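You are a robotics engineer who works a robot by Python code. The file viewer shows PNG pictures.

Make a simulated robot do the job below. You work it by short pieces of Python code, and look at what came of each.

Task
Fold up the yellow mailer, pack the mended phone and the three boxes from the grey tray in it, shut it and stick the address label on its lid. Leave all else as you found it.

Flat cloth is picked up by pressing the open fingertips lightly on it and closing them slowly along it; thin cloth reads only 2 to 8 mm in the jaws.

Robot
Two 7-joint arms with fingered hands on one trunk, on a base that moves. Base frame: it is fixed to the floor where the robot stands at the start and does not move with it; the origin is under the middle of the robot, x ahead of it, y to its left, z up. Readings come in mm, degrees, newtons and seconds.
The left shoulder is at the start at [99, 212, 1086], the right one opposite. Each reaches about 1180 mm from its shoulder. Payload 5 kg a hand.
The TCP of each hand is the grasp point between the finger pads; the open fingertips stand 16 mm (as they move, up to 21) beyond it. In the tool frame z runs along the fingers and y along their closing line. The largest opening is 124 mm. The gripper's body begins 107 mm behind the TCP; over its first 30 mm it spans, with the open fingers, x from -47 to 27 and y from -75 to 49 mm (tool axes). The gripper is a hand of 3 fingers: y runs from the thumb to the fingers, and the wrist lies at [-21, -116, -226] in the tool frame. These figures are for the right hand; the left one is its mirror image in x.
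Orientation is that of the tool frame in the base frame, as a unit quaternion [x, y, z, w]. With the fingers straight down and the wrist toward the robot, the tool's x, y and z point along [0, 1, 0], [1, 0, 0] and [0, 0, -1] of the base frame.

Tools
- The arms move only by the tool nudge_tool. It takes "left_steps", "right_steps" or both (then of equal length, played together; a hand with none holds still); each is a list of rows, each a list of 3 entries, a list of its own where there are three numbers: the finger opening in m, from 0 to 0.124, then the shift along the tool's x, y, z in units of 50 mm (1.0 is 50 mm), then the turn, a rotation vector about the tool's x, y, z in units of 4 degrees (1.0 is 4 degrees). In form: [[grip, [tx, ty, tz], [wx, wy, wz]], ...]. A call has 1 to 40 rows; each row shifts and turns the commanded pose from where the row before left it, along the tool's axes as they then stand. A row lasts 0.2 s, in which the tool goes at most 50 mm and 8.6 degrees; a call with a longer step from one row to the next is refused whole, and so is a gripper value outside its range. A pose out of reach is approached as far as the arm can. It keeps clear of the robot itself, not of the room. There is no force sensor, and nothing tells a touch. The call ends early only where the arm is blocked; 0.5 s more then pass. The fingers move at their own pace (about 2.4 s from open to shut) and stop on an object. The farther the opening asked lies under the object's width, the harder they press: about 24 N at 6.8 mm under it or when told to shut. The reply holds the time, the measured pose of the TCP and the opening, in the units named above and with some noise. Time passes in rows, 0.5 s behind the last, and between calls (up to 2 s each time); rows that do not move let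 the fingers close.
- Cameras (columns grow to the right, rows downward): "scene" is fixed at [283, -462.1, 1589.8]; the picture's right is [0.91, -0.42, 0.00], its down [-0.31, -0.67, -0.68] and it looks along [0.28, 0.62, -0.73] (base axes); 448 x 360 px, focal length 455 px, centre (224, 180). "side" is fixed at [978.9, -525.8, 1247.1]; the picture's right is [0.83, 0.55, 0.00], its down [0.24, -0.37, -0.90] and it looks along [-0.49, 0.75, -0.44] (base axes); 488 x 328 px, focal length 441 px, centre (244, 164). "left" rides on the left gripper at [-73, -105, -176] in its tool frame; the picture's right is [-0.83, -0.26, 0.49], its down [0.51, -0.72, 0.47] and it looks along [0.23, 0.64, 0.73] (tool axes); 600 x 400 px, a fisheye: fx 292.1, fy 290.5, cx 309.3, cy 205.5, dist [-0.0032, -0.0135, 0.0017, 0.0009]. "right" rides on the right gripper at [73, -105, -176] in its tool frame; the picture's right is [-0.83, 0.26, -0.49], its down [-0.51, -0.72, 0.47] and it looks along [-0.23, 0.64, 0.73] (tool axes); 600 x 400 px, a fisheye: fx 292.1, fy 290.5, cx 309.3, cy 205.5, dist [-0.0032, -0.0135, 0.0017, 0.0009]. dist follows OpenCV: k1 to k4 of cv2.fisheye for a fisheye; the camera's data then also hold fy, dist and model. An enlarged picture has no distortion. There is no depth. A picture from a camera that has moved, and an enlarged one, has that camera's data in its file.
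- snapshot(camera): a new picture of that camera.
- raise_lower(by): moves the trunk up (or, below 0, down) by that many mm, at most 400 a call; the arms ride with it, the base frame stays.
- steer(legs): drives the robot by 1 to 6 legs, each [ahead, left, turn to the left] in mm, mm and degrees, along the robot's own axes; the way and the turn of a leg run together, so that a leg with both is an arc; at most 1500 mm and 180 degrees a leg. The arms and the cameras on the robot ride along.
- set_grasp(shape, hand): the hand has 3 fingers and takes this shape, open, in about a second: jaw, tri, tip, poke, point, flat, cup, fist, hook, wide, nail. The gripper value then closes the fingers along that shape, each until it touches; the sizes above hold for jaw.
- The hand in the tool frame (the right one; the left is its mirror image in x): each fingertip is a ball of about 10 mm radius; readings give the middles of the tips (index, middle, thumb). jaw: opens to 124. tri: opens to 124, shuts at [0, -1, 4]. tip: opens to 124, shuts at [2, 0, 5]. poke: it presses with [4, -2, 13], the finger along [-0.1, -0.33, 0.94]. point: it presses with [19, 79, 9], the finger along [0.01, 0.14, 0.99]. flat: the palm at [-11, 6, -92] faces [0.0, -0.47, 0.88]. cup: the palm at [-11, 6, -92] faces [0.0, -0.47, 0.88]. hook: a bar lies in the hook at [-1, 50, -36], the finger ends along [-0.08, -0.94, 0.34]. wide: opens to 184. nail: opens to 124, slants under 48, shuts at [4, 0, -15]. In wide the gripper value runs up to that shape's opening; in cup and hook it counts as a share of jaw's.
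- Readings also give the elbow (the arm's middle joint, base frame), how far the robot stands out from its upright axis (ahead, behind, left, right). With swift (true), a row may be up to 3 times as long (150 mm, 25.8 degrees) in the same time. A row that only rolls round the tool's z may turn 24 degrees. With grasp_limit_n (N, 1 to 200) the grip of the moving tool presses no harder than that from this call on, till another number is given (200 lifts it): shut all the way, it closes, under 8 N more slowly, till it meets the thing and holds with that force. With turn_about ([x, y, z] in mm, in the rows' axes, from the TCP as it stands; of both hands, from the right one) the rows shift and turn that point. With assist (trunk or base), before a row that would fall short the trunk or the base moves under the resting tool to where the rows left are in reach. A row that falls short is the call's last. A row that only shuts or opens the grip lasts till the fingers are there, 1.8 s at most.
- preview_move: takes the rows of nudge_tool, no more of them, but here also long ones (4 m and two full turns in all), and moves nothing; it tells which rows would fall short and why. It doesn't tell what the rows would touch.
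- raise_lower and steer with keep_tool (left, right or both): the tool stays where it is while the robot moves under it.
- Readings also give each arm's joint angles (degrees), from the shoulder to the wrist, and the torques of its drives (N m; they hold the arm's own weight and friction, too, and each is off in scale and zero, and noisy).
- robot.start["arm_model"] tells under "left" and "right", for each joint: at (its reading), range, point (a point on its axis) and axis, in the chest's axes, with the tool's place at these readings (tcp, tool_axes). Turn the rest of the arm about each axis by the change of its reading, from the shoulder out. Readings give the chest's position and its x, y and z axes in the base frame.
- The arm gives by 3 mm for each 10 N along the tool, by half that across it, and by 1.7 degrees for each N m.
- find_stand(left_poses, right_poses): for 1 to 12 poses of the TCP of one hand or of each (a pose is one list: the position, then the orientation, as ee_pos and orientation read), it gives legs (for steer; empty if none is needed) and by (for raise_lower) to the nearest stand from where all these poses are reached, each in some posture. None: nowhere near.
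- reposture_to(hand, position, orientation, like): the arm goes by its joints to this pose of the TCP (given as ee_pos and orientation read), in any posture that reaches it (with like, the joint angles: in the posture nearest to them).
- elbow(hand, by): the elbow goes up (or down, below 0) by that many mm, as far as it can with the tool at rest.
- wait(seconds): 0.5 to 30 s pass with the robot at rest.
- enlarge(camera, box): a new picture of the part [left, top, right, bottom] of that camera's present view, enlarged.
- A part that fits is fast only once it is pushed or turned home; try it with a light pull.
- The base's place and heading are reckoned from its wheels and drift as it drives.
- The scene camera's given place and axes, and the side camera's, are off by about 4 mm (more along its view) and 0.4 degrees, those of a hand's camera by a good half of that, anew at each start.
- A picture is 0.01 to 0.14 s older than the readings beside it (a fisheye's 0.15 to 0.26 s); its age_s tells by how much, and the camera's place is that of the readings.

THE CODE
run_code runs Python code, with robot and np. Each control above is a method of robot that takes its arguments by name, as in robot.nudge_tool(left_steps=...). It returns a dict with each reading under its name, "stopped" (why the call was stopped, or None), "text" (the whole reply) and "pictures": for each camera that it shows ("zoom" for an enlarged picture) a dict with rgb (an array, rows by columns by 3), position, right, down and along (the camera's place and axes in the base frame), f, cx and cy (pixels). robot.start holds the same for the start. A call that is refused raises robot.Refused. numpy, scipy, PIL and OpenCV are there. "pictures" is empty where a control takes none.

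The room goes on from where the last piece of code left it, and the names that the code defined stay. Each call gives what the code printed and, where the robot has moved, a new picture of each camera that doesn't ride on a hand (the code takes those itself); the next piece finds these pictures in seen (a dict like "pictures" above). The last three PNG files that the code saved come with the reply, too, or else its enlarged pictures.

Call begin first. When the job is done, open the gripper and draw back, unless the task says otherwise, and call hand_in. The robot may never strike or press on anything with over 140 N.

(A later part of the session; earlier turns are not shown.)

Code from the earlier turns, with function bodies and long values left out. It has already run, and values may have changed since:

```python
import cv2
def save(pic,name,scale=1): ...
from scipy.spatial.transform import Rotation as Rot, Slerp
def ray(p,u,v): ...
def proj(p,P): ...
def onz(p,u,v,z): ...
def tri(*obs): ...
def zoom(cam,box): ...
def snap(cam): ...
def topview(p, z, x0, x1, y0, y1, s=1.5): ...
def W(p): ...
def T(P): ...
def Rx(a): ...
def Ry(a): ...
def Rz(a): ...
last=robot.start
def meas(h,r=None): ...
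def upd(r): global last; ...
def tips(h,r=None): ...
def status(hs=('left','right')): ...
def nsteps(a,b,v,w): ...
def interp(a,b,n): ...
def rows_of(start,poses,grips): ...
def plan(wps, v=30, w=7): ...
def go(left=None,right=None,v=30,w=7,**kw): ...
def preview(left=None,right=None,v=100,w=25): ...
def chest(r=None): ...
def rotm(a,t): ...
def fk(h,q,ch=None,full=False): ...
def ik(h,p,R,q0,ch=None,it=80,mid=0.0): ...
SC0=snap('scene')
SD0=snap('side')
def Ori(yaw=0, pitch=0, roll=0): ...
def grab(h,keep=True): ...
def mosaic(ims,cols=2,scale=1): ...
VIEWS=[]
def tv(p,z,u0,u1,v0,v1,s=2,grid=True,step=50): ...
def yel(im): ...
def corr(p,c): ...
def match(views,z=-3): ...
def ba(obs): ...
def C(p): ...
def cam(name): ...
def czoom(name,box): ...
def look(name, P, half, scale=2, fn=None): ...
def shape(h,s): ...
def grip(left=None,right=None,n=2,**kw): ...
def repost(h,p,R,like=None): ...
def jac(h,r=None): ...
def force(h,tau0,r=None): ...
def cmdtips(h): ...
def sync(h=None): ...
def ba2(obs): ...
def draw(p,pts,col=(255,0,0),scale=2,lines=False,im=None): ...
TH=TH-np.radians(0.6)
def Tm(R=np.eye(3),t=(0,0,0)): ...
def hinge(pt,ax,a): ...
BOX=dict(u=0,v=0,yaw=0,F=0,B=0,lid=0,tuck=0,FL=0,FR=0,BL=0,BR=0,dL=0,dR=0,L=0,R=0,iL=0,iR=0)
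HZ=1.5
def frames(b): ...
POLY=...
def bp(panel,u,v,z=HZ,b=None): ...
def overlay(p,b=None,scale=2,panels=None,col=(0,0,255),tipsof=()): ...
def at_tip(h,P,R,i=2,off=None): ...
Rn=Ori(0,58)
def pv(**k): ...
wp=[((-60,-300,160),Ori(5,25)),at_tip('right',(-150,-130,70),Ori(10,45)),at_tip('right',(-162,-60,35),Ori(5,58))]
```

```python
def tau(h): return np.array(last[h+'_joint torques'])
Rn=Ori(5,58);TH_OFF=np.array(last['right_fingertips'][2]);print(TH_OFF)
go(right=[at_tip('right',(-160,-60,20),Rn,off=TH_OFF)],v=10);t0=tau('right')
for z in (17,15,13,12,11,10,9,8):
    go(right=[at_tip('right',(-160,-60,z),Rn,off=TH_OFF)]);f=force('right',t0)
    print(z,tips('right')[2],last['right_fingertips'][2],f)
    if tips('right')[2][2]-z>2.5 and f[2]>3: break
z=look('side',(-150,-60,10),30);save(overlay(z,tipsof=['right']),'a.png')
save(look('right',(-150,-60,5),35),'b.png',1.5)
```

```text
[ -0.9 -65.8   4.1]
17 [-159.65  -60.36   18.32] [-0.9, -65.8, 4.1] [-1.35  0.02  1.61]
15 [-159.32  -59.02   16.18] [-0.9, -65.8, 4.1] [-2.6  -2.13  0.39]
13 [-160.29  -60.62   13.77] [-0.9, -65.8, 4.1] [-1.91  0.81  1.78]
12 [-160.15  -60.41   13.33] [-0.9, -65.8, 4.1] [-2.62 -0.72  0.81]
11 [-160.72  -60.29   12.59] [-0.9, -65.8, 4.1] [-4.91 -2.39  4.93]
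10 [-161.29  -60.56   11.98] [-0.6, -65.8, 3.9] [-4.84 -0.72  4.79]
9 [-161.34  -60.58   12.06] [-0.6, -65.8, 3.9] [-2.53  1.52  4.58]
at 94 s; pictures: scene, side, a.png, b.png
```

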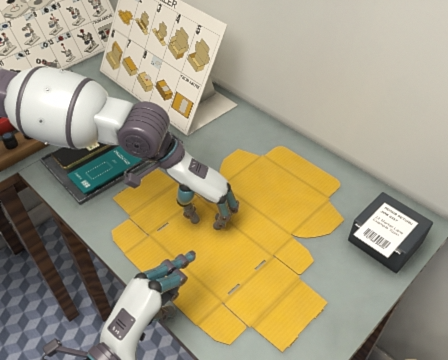

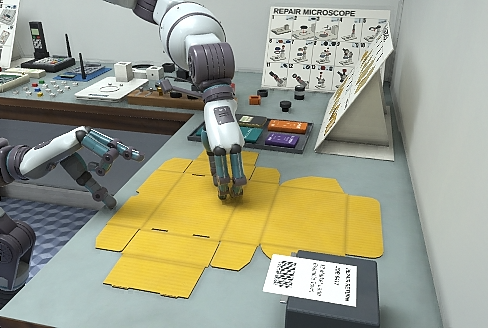

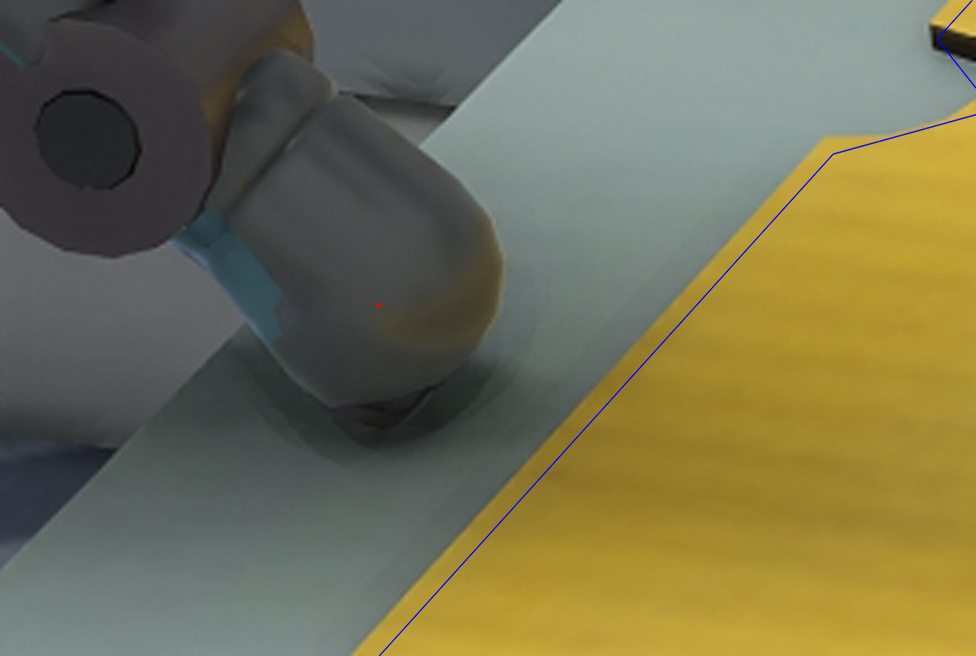

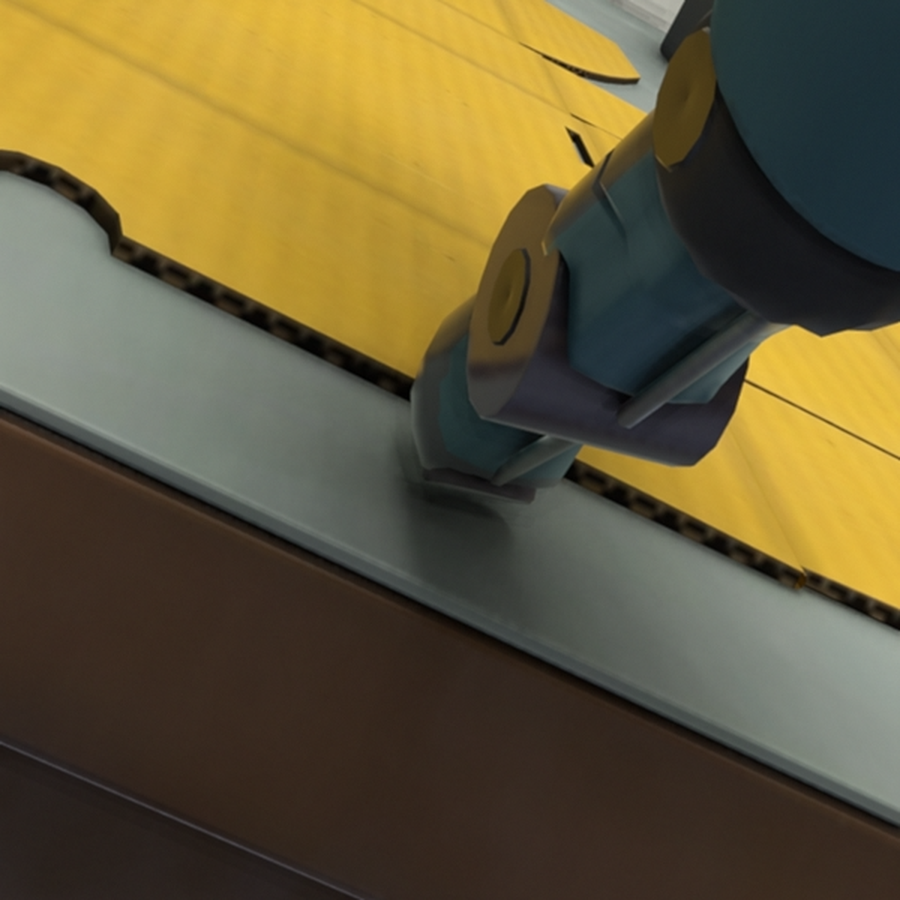

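```python
for u in (-152,-149,-147,-145,-143):
    go(right=[at_tip('right',(u,-60,10.3),Rn,off=TH_OFF)],v=5);f=force('right',t0)
    print(u,tips('right')[2],last['right_fingertips'][2],f)
    if tips('right')[2][0]-u<-3.5: break
z=look('side',(-140,-60,10),30);save(overlay(z,tipsof=['right']),'a.png')
save(look('right',(-140,-60,5),35),'b.png',1.5)
```

```text
-152 [-155.25  -59.31   12.52] [0.6, -67.1, 3.0] [-3.31  1.49  5.7 ]
-149 [-150.91  -59.6    12.15] [-1.0, -65.8, 3.1] [-8.93 -3.37  6.66]
-147 [-147.95  -58.71   14.18] [0.1, -64.7, 3.1] [-6.92 -3.4   3.78]
-145 [-146.61  -57.89   13.33] [0.5, -66.6, 2.8] [-3.47 -0.53  2.37]
-143 [-145.43  -58.9    10.78] [-0.4, -67.2, 2.5] [-7.97 -2.65  3.44]
at 97 s; pictures: scene, side, a.png, b.png
```

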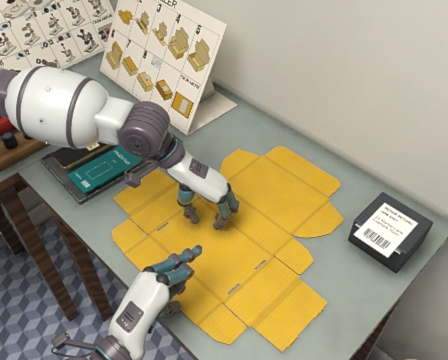

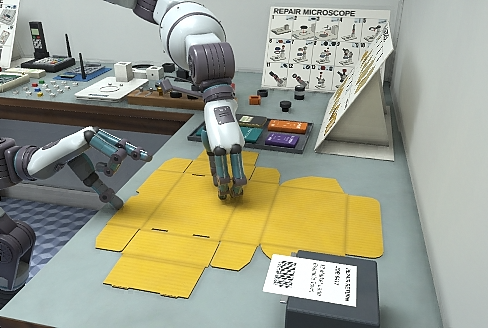

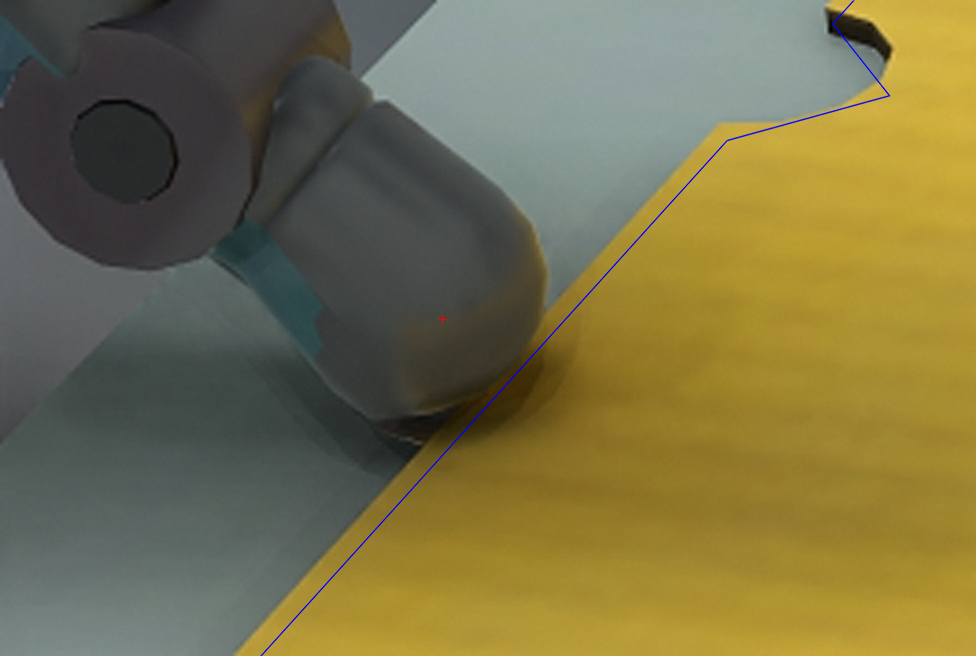

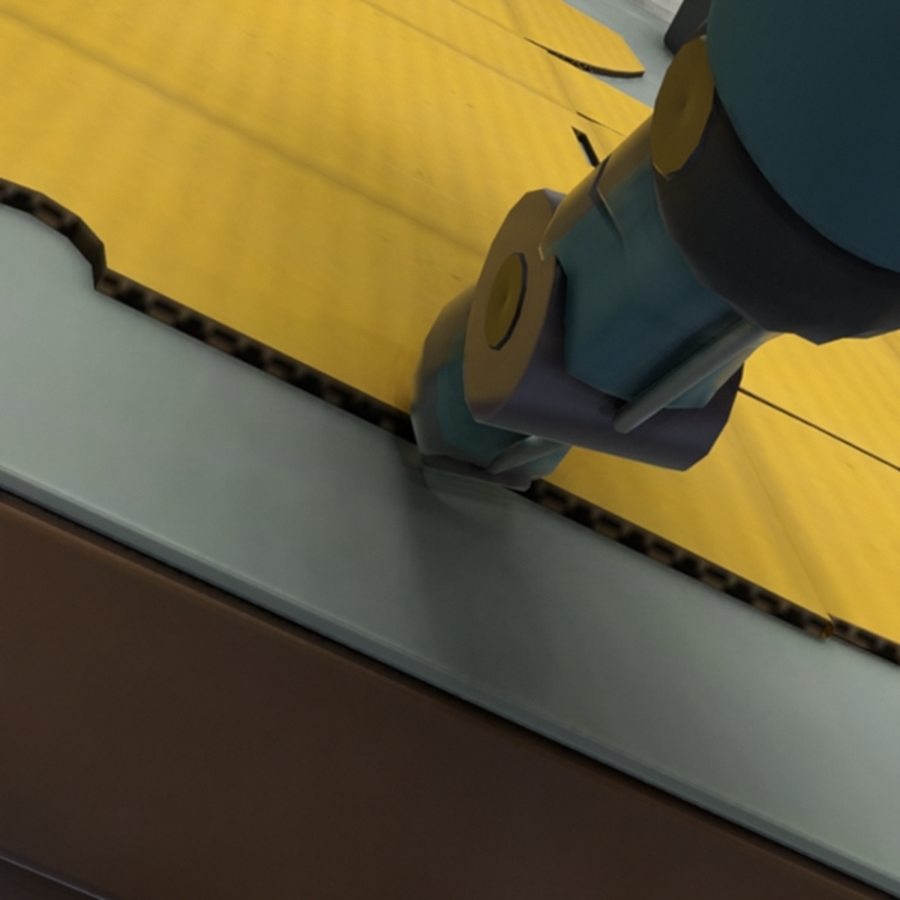

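```python
def arcF(a,r=66,v=-60):
    a=np.radians(a);return np.array([-74-r*np.cos(a)-1.5,v,r*np.sin(a)+10.3])
go(right=[at_tip('right',arcF(0),Rn,off=TH_OFF)],v=5);print(tips('right')[2],force('right',t0))
go(right=[at_tip('right',arcF(a),Rn,off=TH_OFF) for a in (2,4,7,10,13,16,20)],v=5);print(tips('right')[2],arcF(20),force('right',t0))
z=look('side',(-130,-60,20),60);save(overlay(z,tipsof=['right']),'a.png')
save(look('right',(-140,-60,25),60),'b.png',1.5)
```

```text
[-143.92  -58.01   11.3 ] [-8.33 -1.64  5.5 ]
[-137.43  -57.82   33.54] [-137.52  -60.     32.87] [-2.39 -0.76 -0.54]
at 99 s; pictures: scene, side, a.png, b.png
```

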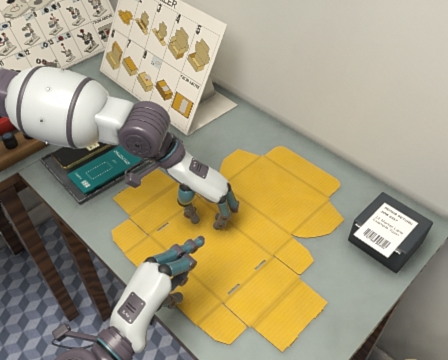

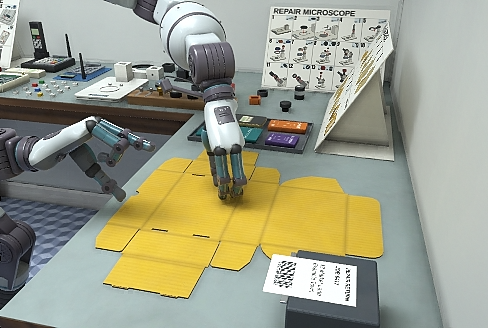

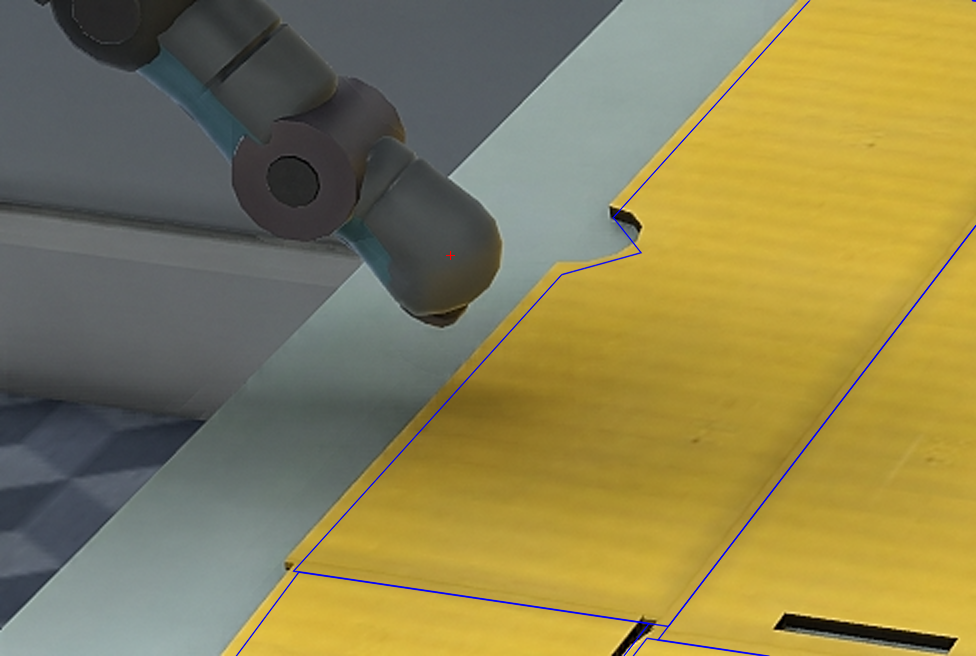

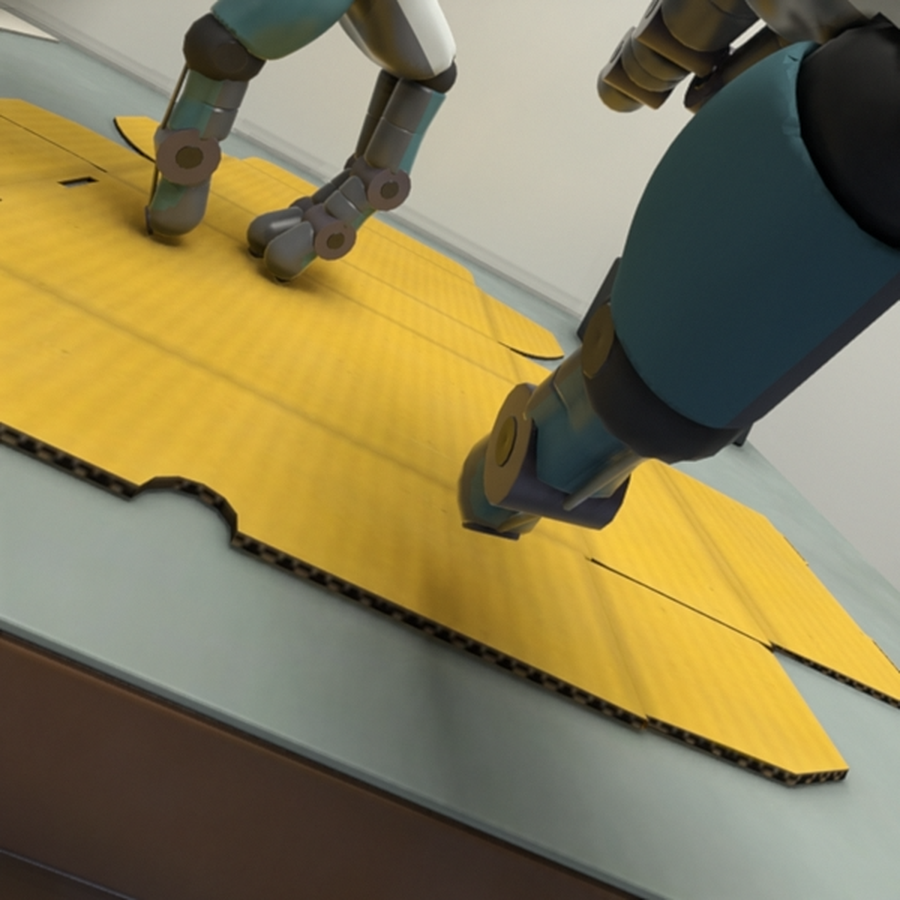

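```python
go(right=[at_tip('right',(-150,-70,70),Ori(15,40),off=TH_OFF)])
grip(right=0.04,n=3);grip(right=0.04,n=3);print(last['right_fingertips'],last['right_grip_width'])
TH_OFF=np.array(last['right_fingertips'][2])
Rn=Ori(10,12)
wp=[at_tip('right',(-158,-70,70),Rn,off=TH_OFF),at_tip('right',(-158,-70,22),Rn,off=TH_OFF)]
if pv(right=wp):
    go(right=wp);status();print(tips('right'))
    z=look('side',(-130,-70,30),60);save(overlay(z,tipsof=['right']),'a.png');save(cam('right'),'b.png',2)
```

```text
[[3.8, 29.8, -15.2], [-13.1, -4.2, -56.9], [3.5, -30.6, -17.0]] 39.7
every row is in reach
left pos [36.59 44.37 18.6 ] err [ 1.59 -0.63  5.6 ] rerr [ 0.14 -0.21 -0.03] grip 31.0 jaw
   joints [86.8, 37.0, -84.3, 93.9, 66.0, -44.2, 3.4] elbow [-272.  498.  324.]
right pos [-122.83  -70.21   12.2 ] err [ 1.6  -2.58  0.47] rerr [-0.43 -0.14 -0.04] grip 39.6 nail
   joints [52.9, 48.9, -65.4, 128.0, 2.1, -69.4, 66.6] elbow [-457. -521.  213.]
[[ -96.93  -62.25   33.26]
 [-136.4   -85.46   67.07]
 [-156.8   -73.35   22.91]]
at 106 s; pictures: scene, side, a.png, b.png
```

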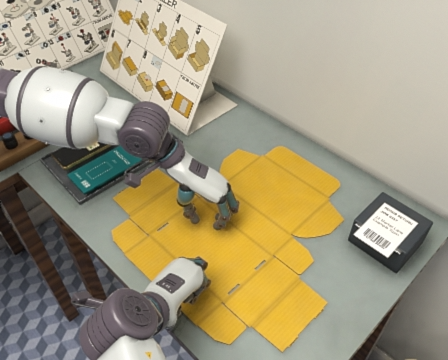

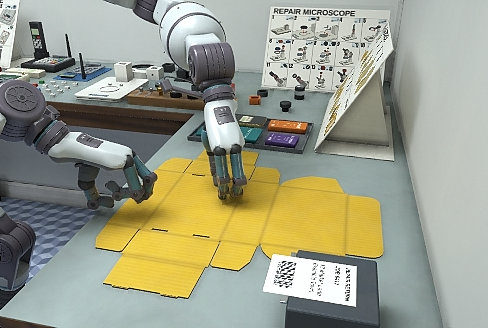

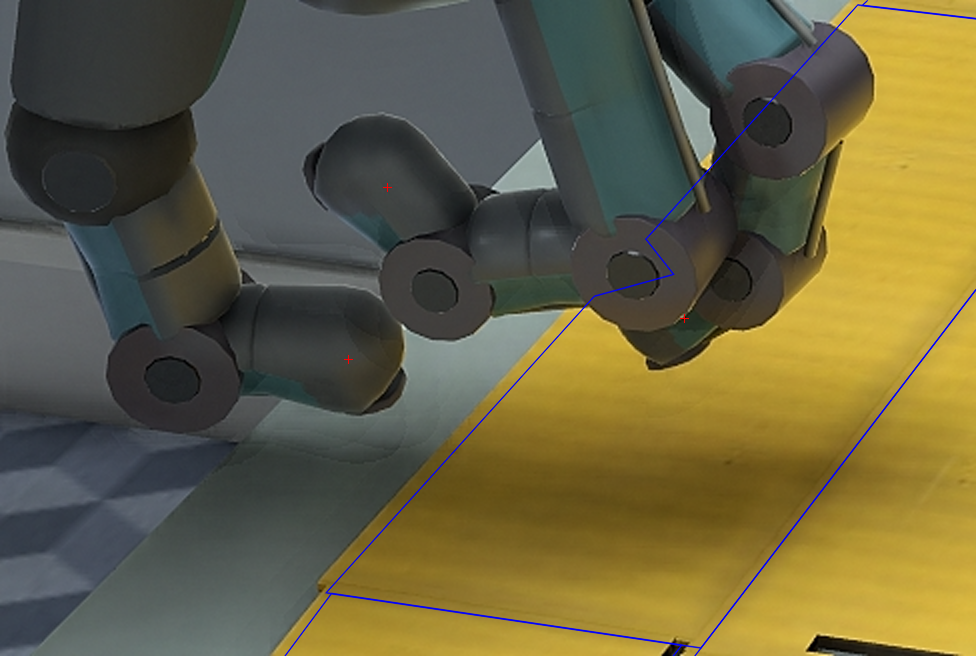

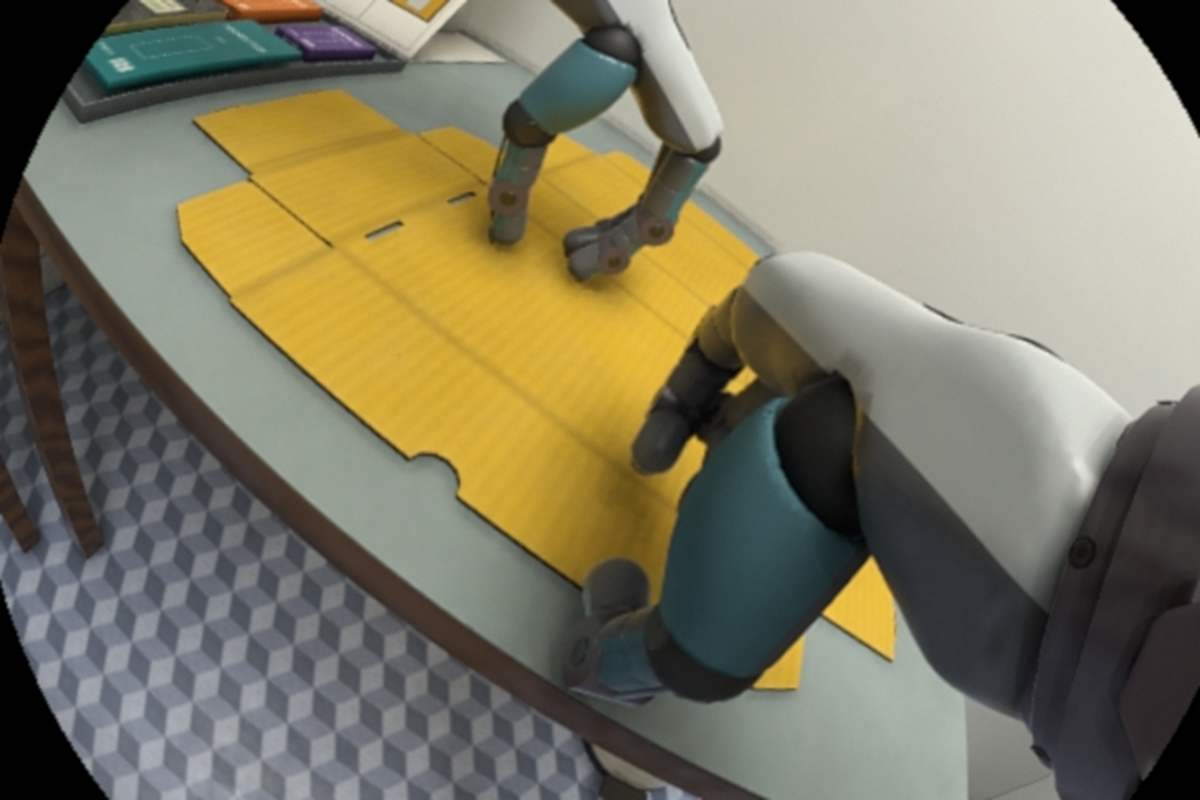

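```python
Rn=Ori(0,5)
go(right=[at_tip('right',(-158,-70,18),Rn,off=TH_OFF)],v=10);t0=tau('right')
for z in (14,12,11,10,9,8,7):
    go(right=[at_tip('right',(-158,-70,z),Rn,off=TH_OFF)]);f=force('right',t0)
    print(z,tips('right')[[0,2]].ravel(),last['right_fingertips'][2],f)
    if tips('right')[2][2]-z>2.2 and f[2]>3: break
z=look('side',(-150,-70,10),30);save(overlay(z,tipsof=['right']),'a.png')
save(look('right',(-150,-70,5),35),'b.png',1.5)
```

```text
14 [ -95.41  -70.03   17.81 -157.1   -70.52   15.03] [2.7, -31.0, -17.6] [-3.34  0.08  1.31]
12 [ -95.78  -70.97   14.69 -157.47  -71.56   11.93] [2.7, -31.0, -17.6] [-2.63 -2.27  3.02]
11 [ -97.14  -70.95   15.11 -158.84  -71.54   12.33] [2.7, -31.0, -17.6] [-2.68 -0.64  0.14]
10 [ -95.73  -71.15   14.21 -157.42  -71.73   11.43] [2.7, -31.0, -17.6] [-2.64 -1.93  1.18]
9 [ -96.53  -70.43   14.01 -157.1   -71.51   11.02] [2.2, -29.9, -17.3] [-0.62 -0.29  2.24]
8 [ -96.44  -70.31   13.76 -157.53  -70.66    9.82] [3.1, -30.5, -16.5] [-2.44 -1.93  4.67]
7 [ -96.4   -70.22   13.78 -157.5   -70.31   10.02] [3.1, -30.5, -16.5] [-0.21  1.04  5.5 ]
at 111 s; pictures: scene, side, a.png, b.png
```

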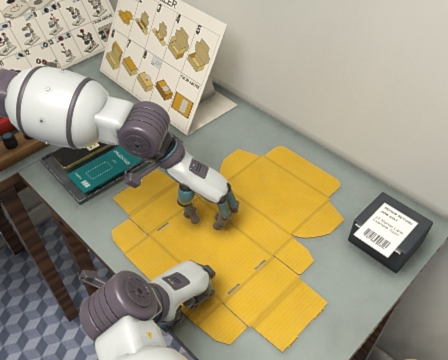

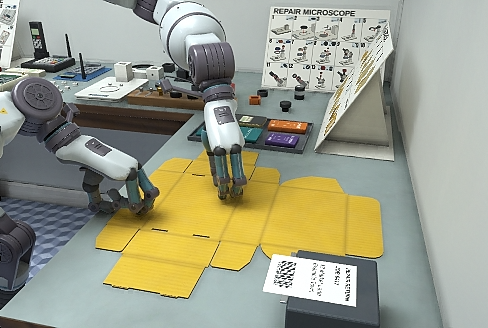

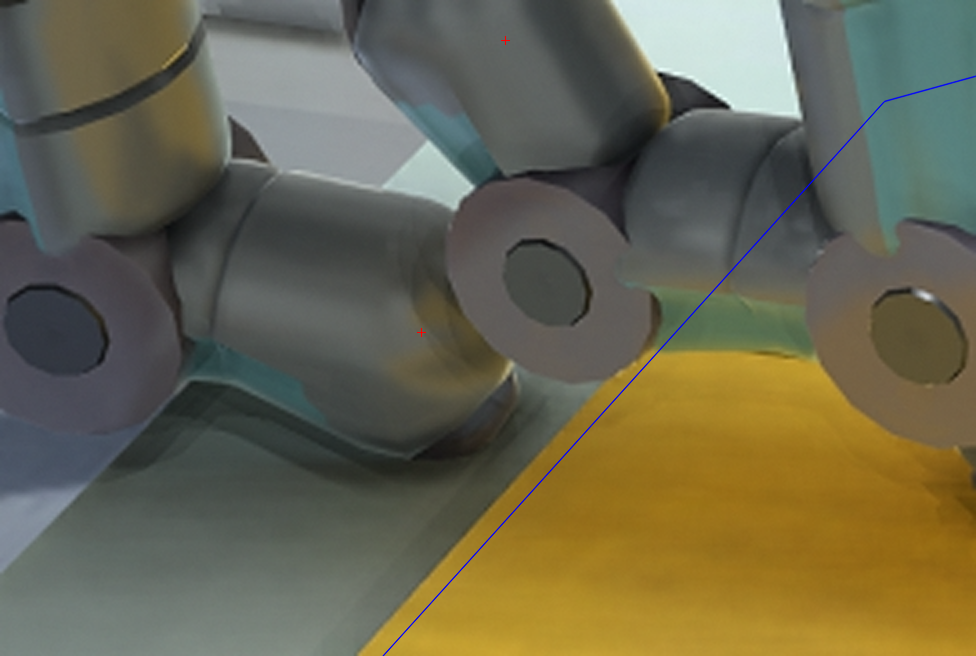

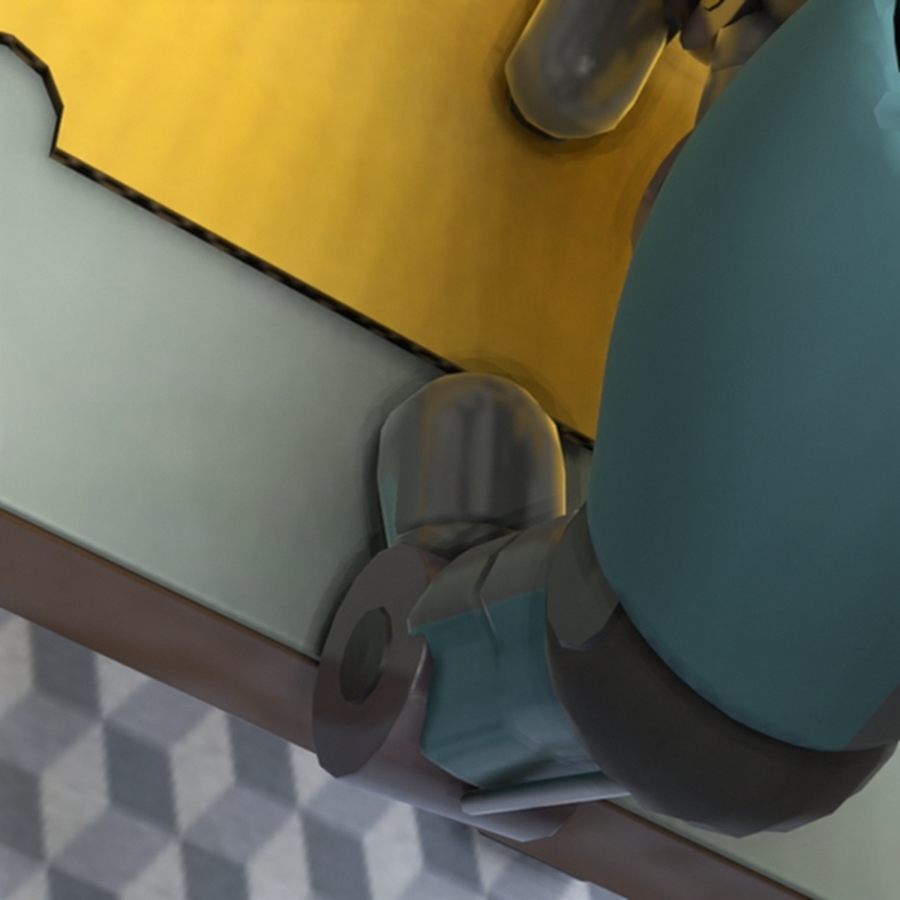

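```python
for u in (-153,-150,-148,-146):
    go(right=[at_tip('right',(u,-70,8.5),Rn,off=TH_OFF)],v=5);f=force('right',t0)
    print(u,tips('right')[[0,2]].ravel(),last['right_fingertips'][2],f)
    if tips('right')[2][0]-u<-3.5: break
z1=look('side',(-145,-70,10),30)
def arcF(a,r=66,v=-70,du=-6,dz=8.5):
    a=np.radians(a);return np.array([-74-r*np.cos(a)+du,v,r*np.sin(a)+dz])
go(right=[at_tip('right',arcF(a,du=u+140),Rn,off=TH_OFF) for a in (2,4,7,10,13)],v=5);print(tips('right')[2],force('right',t0))
save(z1,'a.png',1.5)
z=look('side',(-130,-60,20),60);save(overlay(z,tipsof=['right']),'b.png')
save(look('right',(-140,-60,15),60),'c.png',1.5)
```

```text
-153 [ -91.37  -69.57   14.28 -153.75  -70.63   10.21] [2.3, -31.8, -16.1] [-4.7  -1.55  6.43]
-150 [ -89.59  -69.99   13.66 -151.31  -70.18    8.96] [3.1, -31.2, -15.8] [-6.7  -4.42  7.36]
-148 [ -87.38  -69.2    14.66 -149.61  -69.18    9.92] [3.3, -31.7, -15.8] [-9.02 -1.03  5.67]
-146 [ -86.22  -69.73   13.98 -148.47  -69.79    9.62] [3.3, -31.7, -15.8] [-10.02  -1.32   5.6 ]
[-144.01  -70.95   23.88] [-6.22 -2.72  4.89]
at 115 s; pictures: scene, side, a.png, b.png, c.png
```

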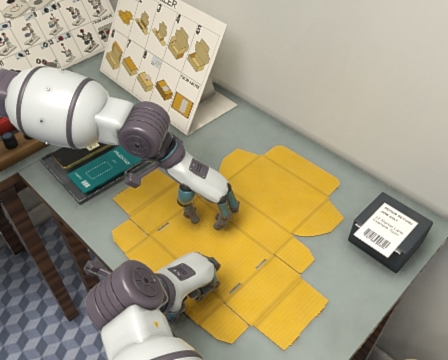

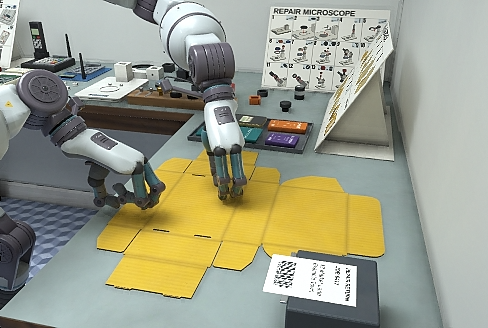

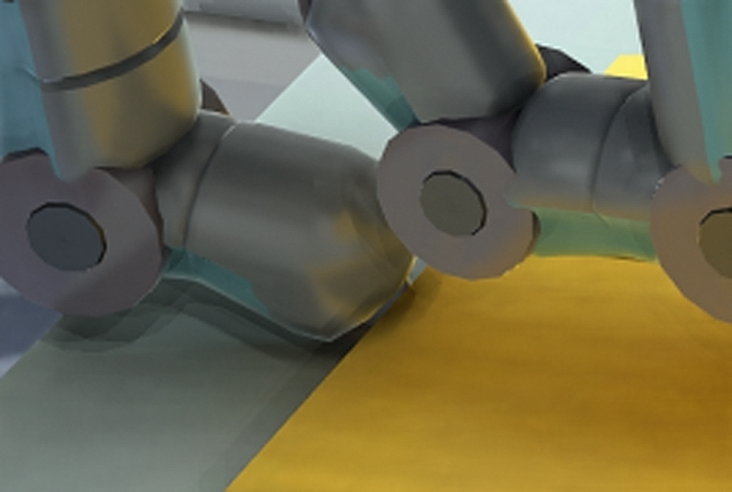

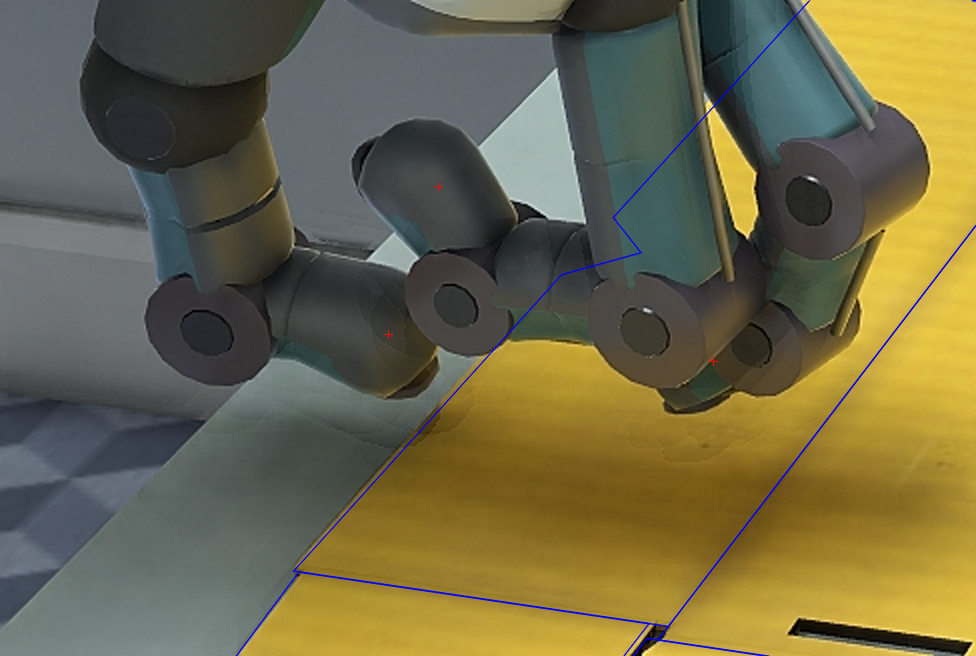

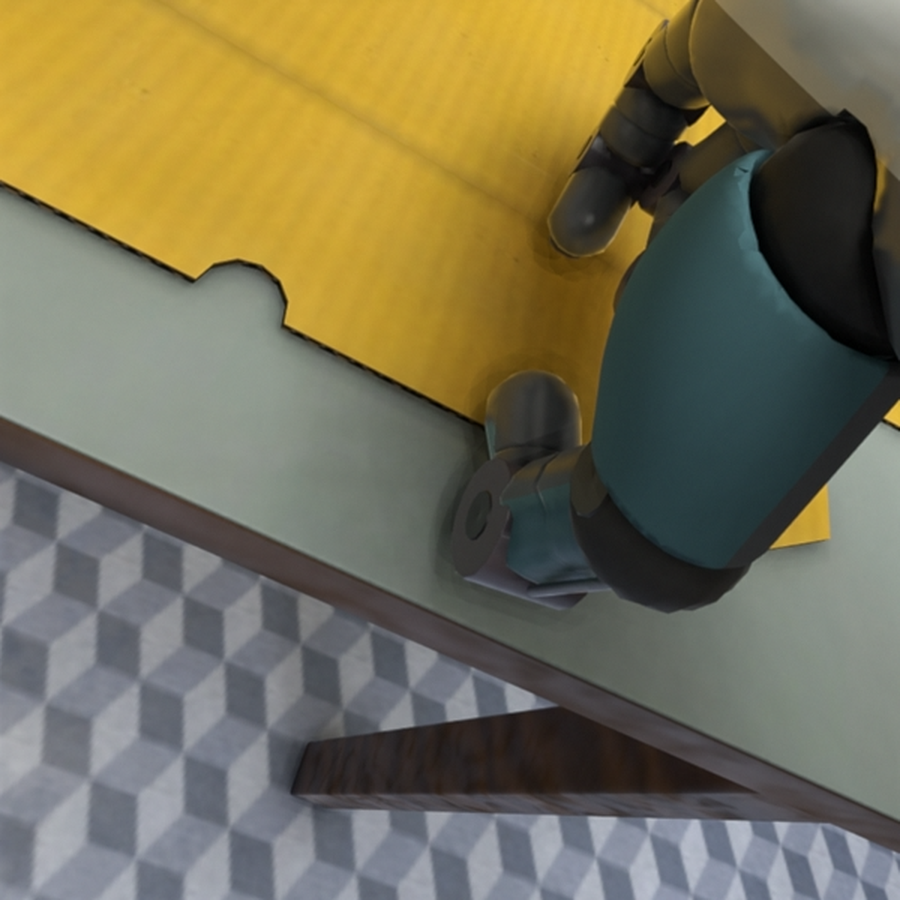

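```python
go(right=[((-150,-150,80),Ori(10,10)),((-120,-260,120),Ori(10,10))])
go(left=[((35,45,15),None)],v=5)
go(left=[((-40,45,15),None)],v=8);status()
S=cam('scene');save(tv(S,3,-260,400,-350,350,s=1.5),'a.png')
save(tv(cam('right'),3,-260,400,-350,350,s=1.5),'b.png')
```

```text
left pos [-37.68  43.39  19.  ] err [ 2.32 -1.61  4.  ] rerr [ 0.14 -0.21 -0.03] grip 30.3 jaw
   joints [84.1, 41.7, -84.5, 105.9, 56.7, -46.3, 13.5] elbow [-302.  532.  316.]
right pos [-119.36 -259.5   122.  ] err [0.64 0.5  2.  ] rerr [-0.22  0.03 -0.05] grip 39.9 nail
   joints [55.3, 76.9, -54.4, 133.8, 26.6, -52.9, 60.8] elbow [-548. -641.  396.]
at 121 s; pictures: scene, side, a.png, b.png
```

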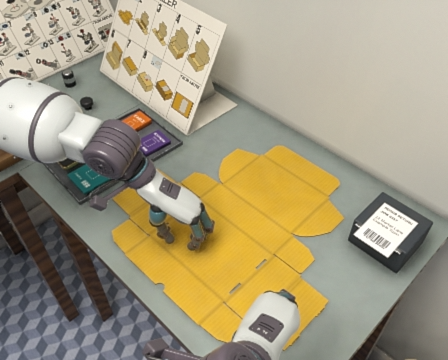

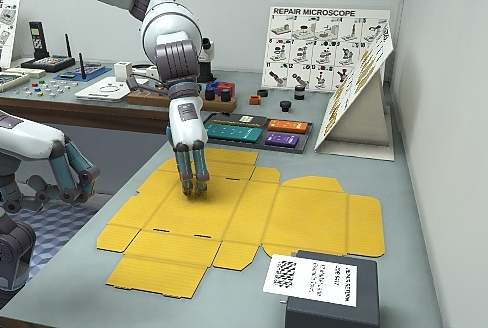

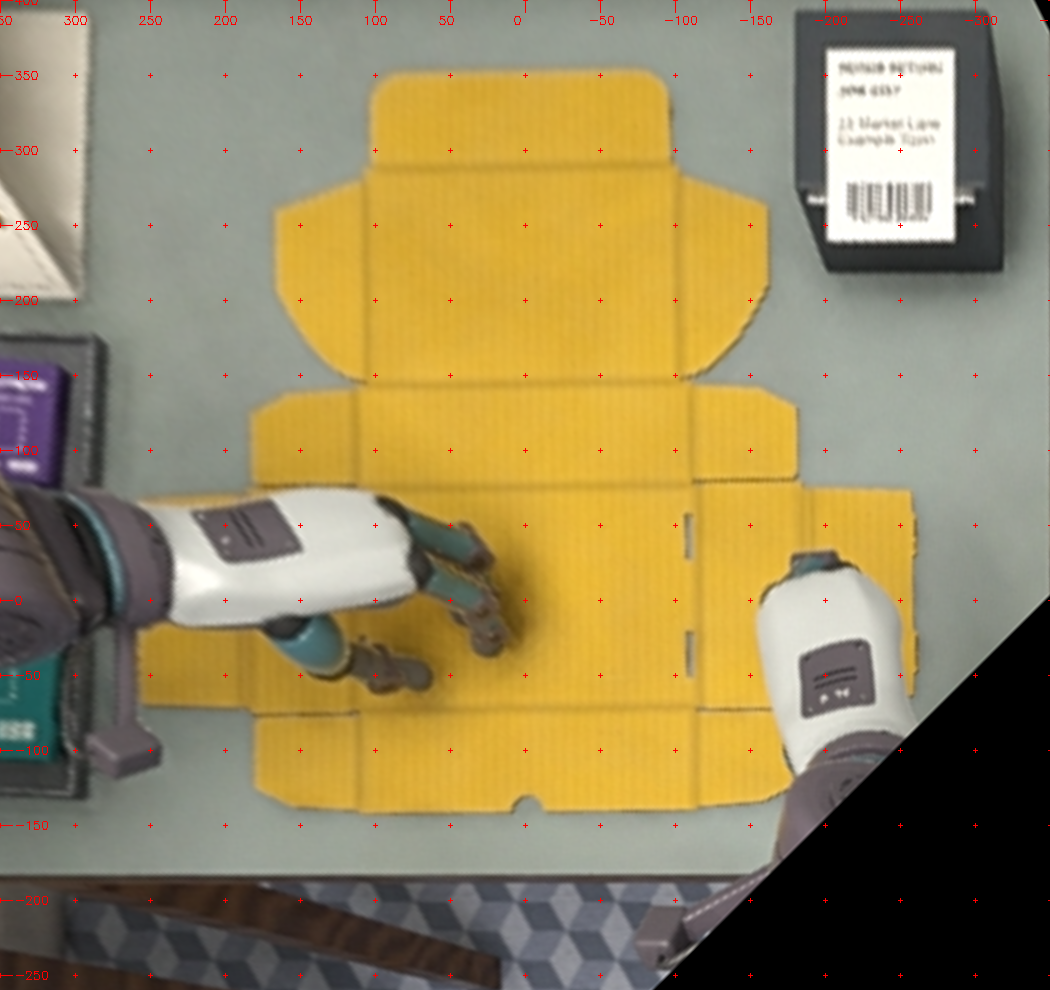

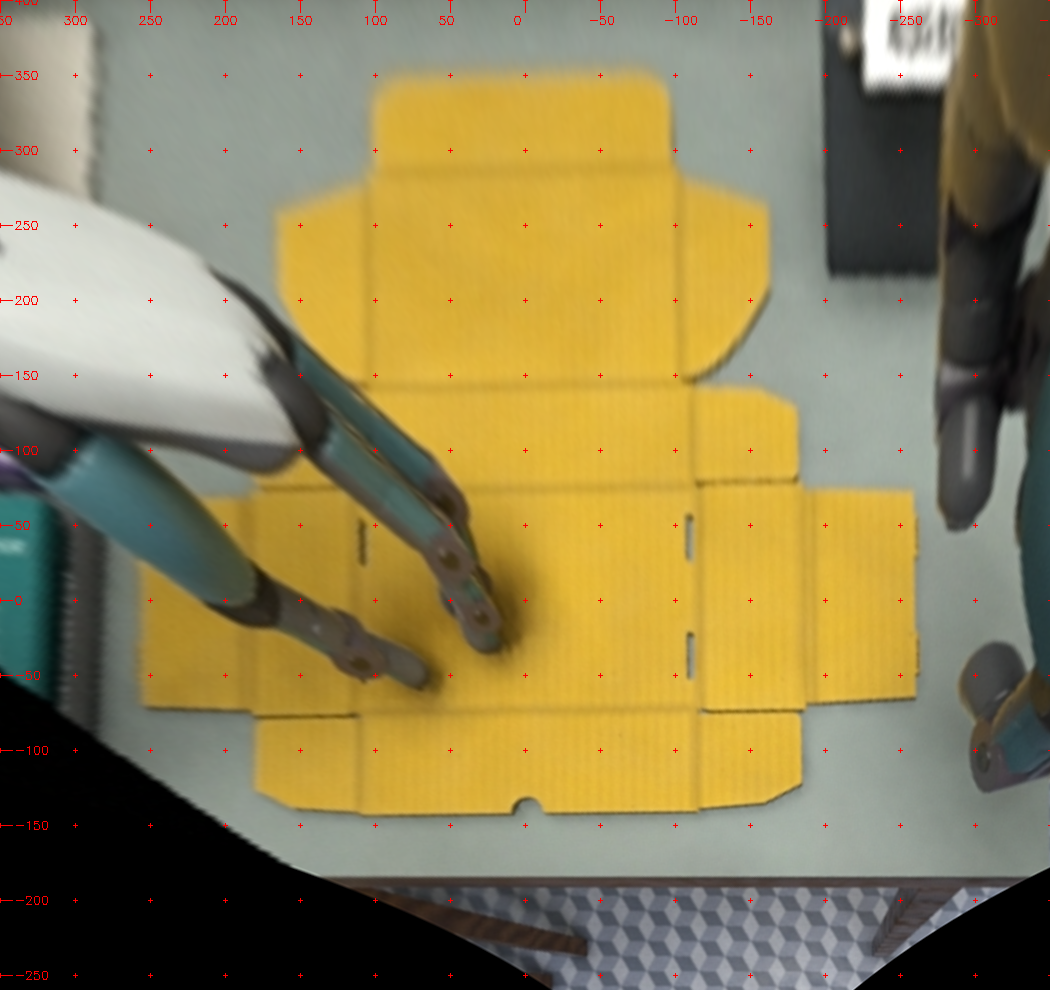

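```python
go(left=[((-40,45,60),None)],v=15)
go(right=[((0,-230,150),Ori(0,0))])
ims=[]
for s in ('flat','point','poke','hook','wide','tip'):
    shape('right',s);z=look('side',(10,-230,190),130);im=draw(z,tips('right'),scale=1.3);cv2.putText(im,s,(10,30),0,1,(255,0,0),2);ims.append(im)
save(mosaic(ims),'a.png')
```

```text
right flat 119.1 [[15.1, 116.0, -28.0], [-14.0, 123.7, -15.6], [59.0, 64.2, -56.3]]
right point 0.0 [[19.2, 86.8, -3.7], [-14.6, -10.2, -64.3], [28.4, 48.0, -27.2]]
right poke 0.0 [[3.9, 4.4, 5.0], [-13.0, -4.1, -51.8], [16.2, -0.9, -44.4]]
right hook 39.9 [[11.8, 43.2, -17.3], [-14.9, 51.5, -9.5], [61.1, 59.9, -52.2]]
right wide 153.9 [[9.2, 99.6, -19.6], [-16.0, 100.3, -17.1], [6.6, -93.8, -13.1]]
right tip 116.8 [[0.3, 72.3, 3.2], [-13.2, -1.7, -52.3], [2.2, -72.7, 2.5]]
at 131 s; pictures: scene, side, a.png
```

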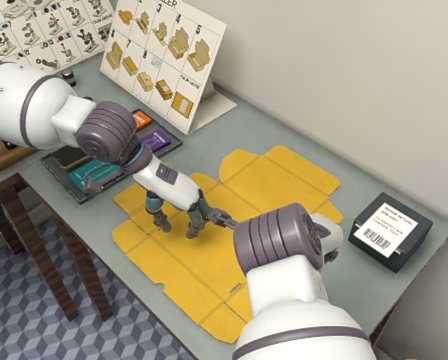

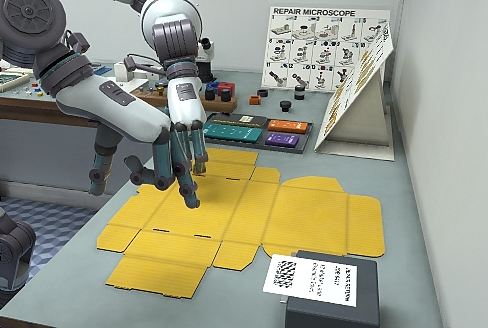

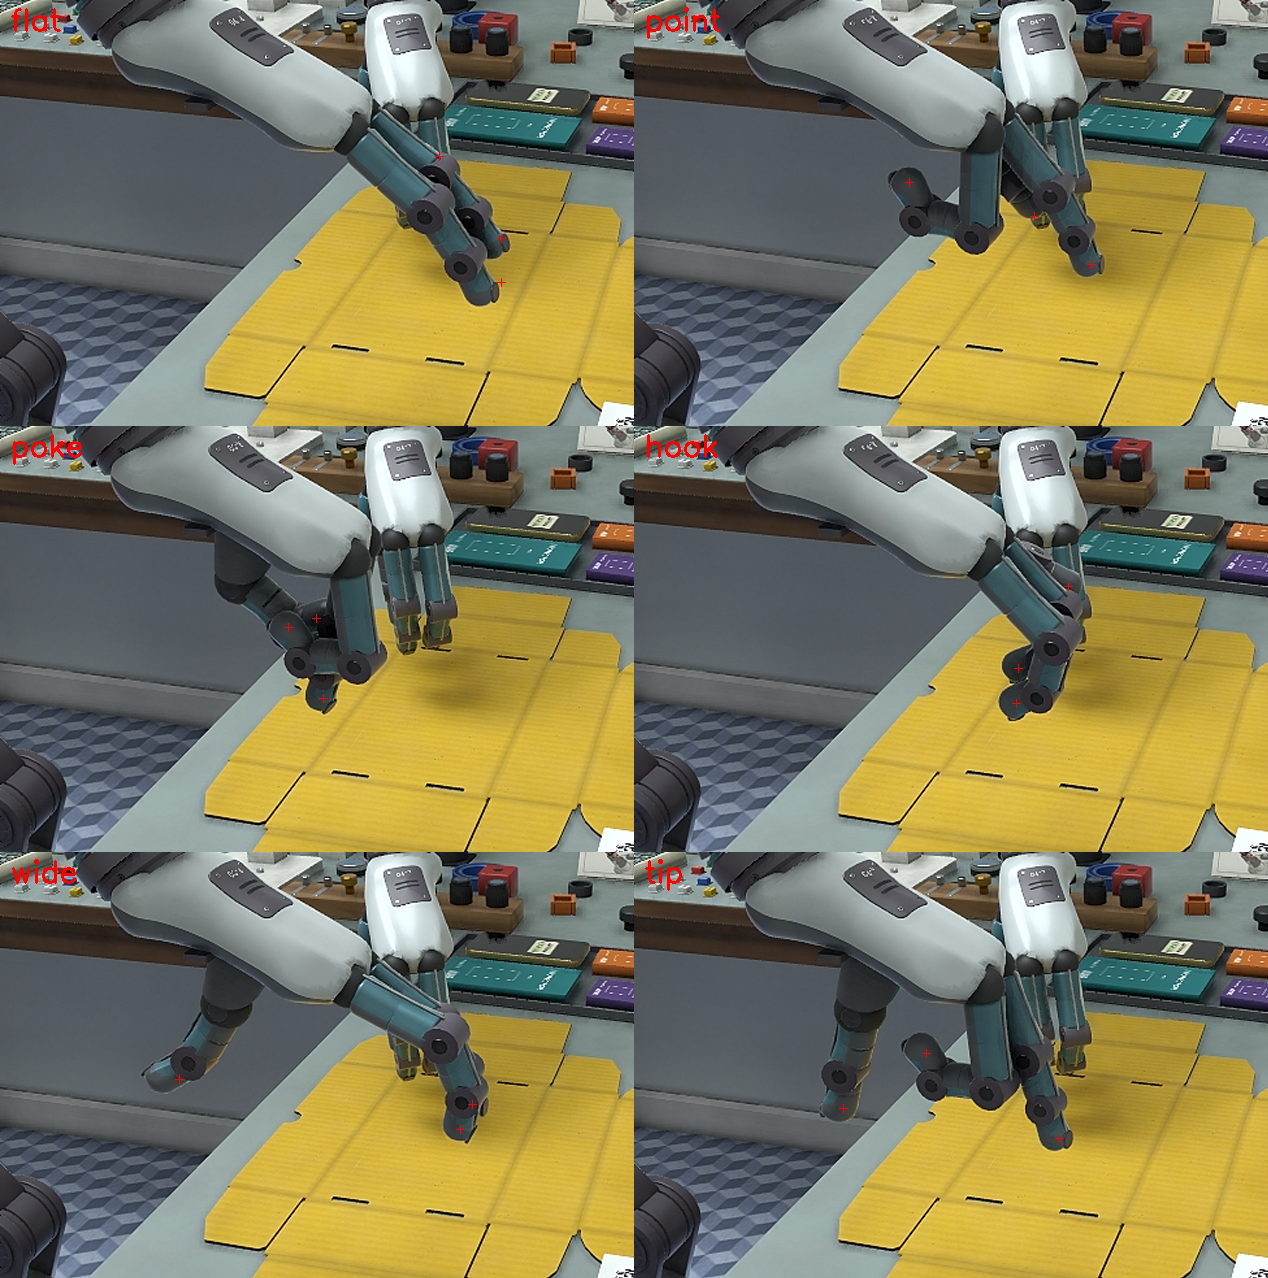

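```python
go(right=[((-100,-280,170),Ori(0,0))])
go(left=[((25,20,70),Ori(-75,0),0.124)]);grip(left=0.124,n=3);print(last['left_fingertips'])
go(left=[((25,20,24),None)],v=15);t0l=tau('left')
for z in (19,17,15,13):
    go(left=[((25,20,z),None)]);print(z,tips('left')[:,2],force('left',t0l))
z1=look('side',(25,20,30),90)
go(left=[((-5,20,13),None)],v=6);status(['left']);print(force('left',t0l))
save(z1,'a.png',2)
S=cam('scene');save(tv(S,3,-260,400,-350,350,s=1.5),'b.png')
```

```text
[[-8.8, 70.4, 4.0], [15.7, 70.8, 5.0], [0.0, -70.7, 2.1]]
19 [14.31 13.25 16.01] [-1.67  1.74  1.15]
17 [13.18 11.96 14.53] [-1.13  0.57  2.26]
15 [14.01 14.06 14.68] [-1.38  0.92  5.52]
13 [13.98 14.09 13.69] [-1.74  1.22  8.93]
left pos [-2.51 22.15 16.8 ] err [2.49 2.15 3.8 ] rerr [-0.71 -0.54  0.48] grip 117.2 jaw
   joints [86.8, 36.1, -84.8, 93.8, 81.3, -45.0, -22.6] elbow [-270.  490.  324.]
[ 4.1  -0.5   7.82]
at 143 s; pictures: scene, side, a.png, b.png
```

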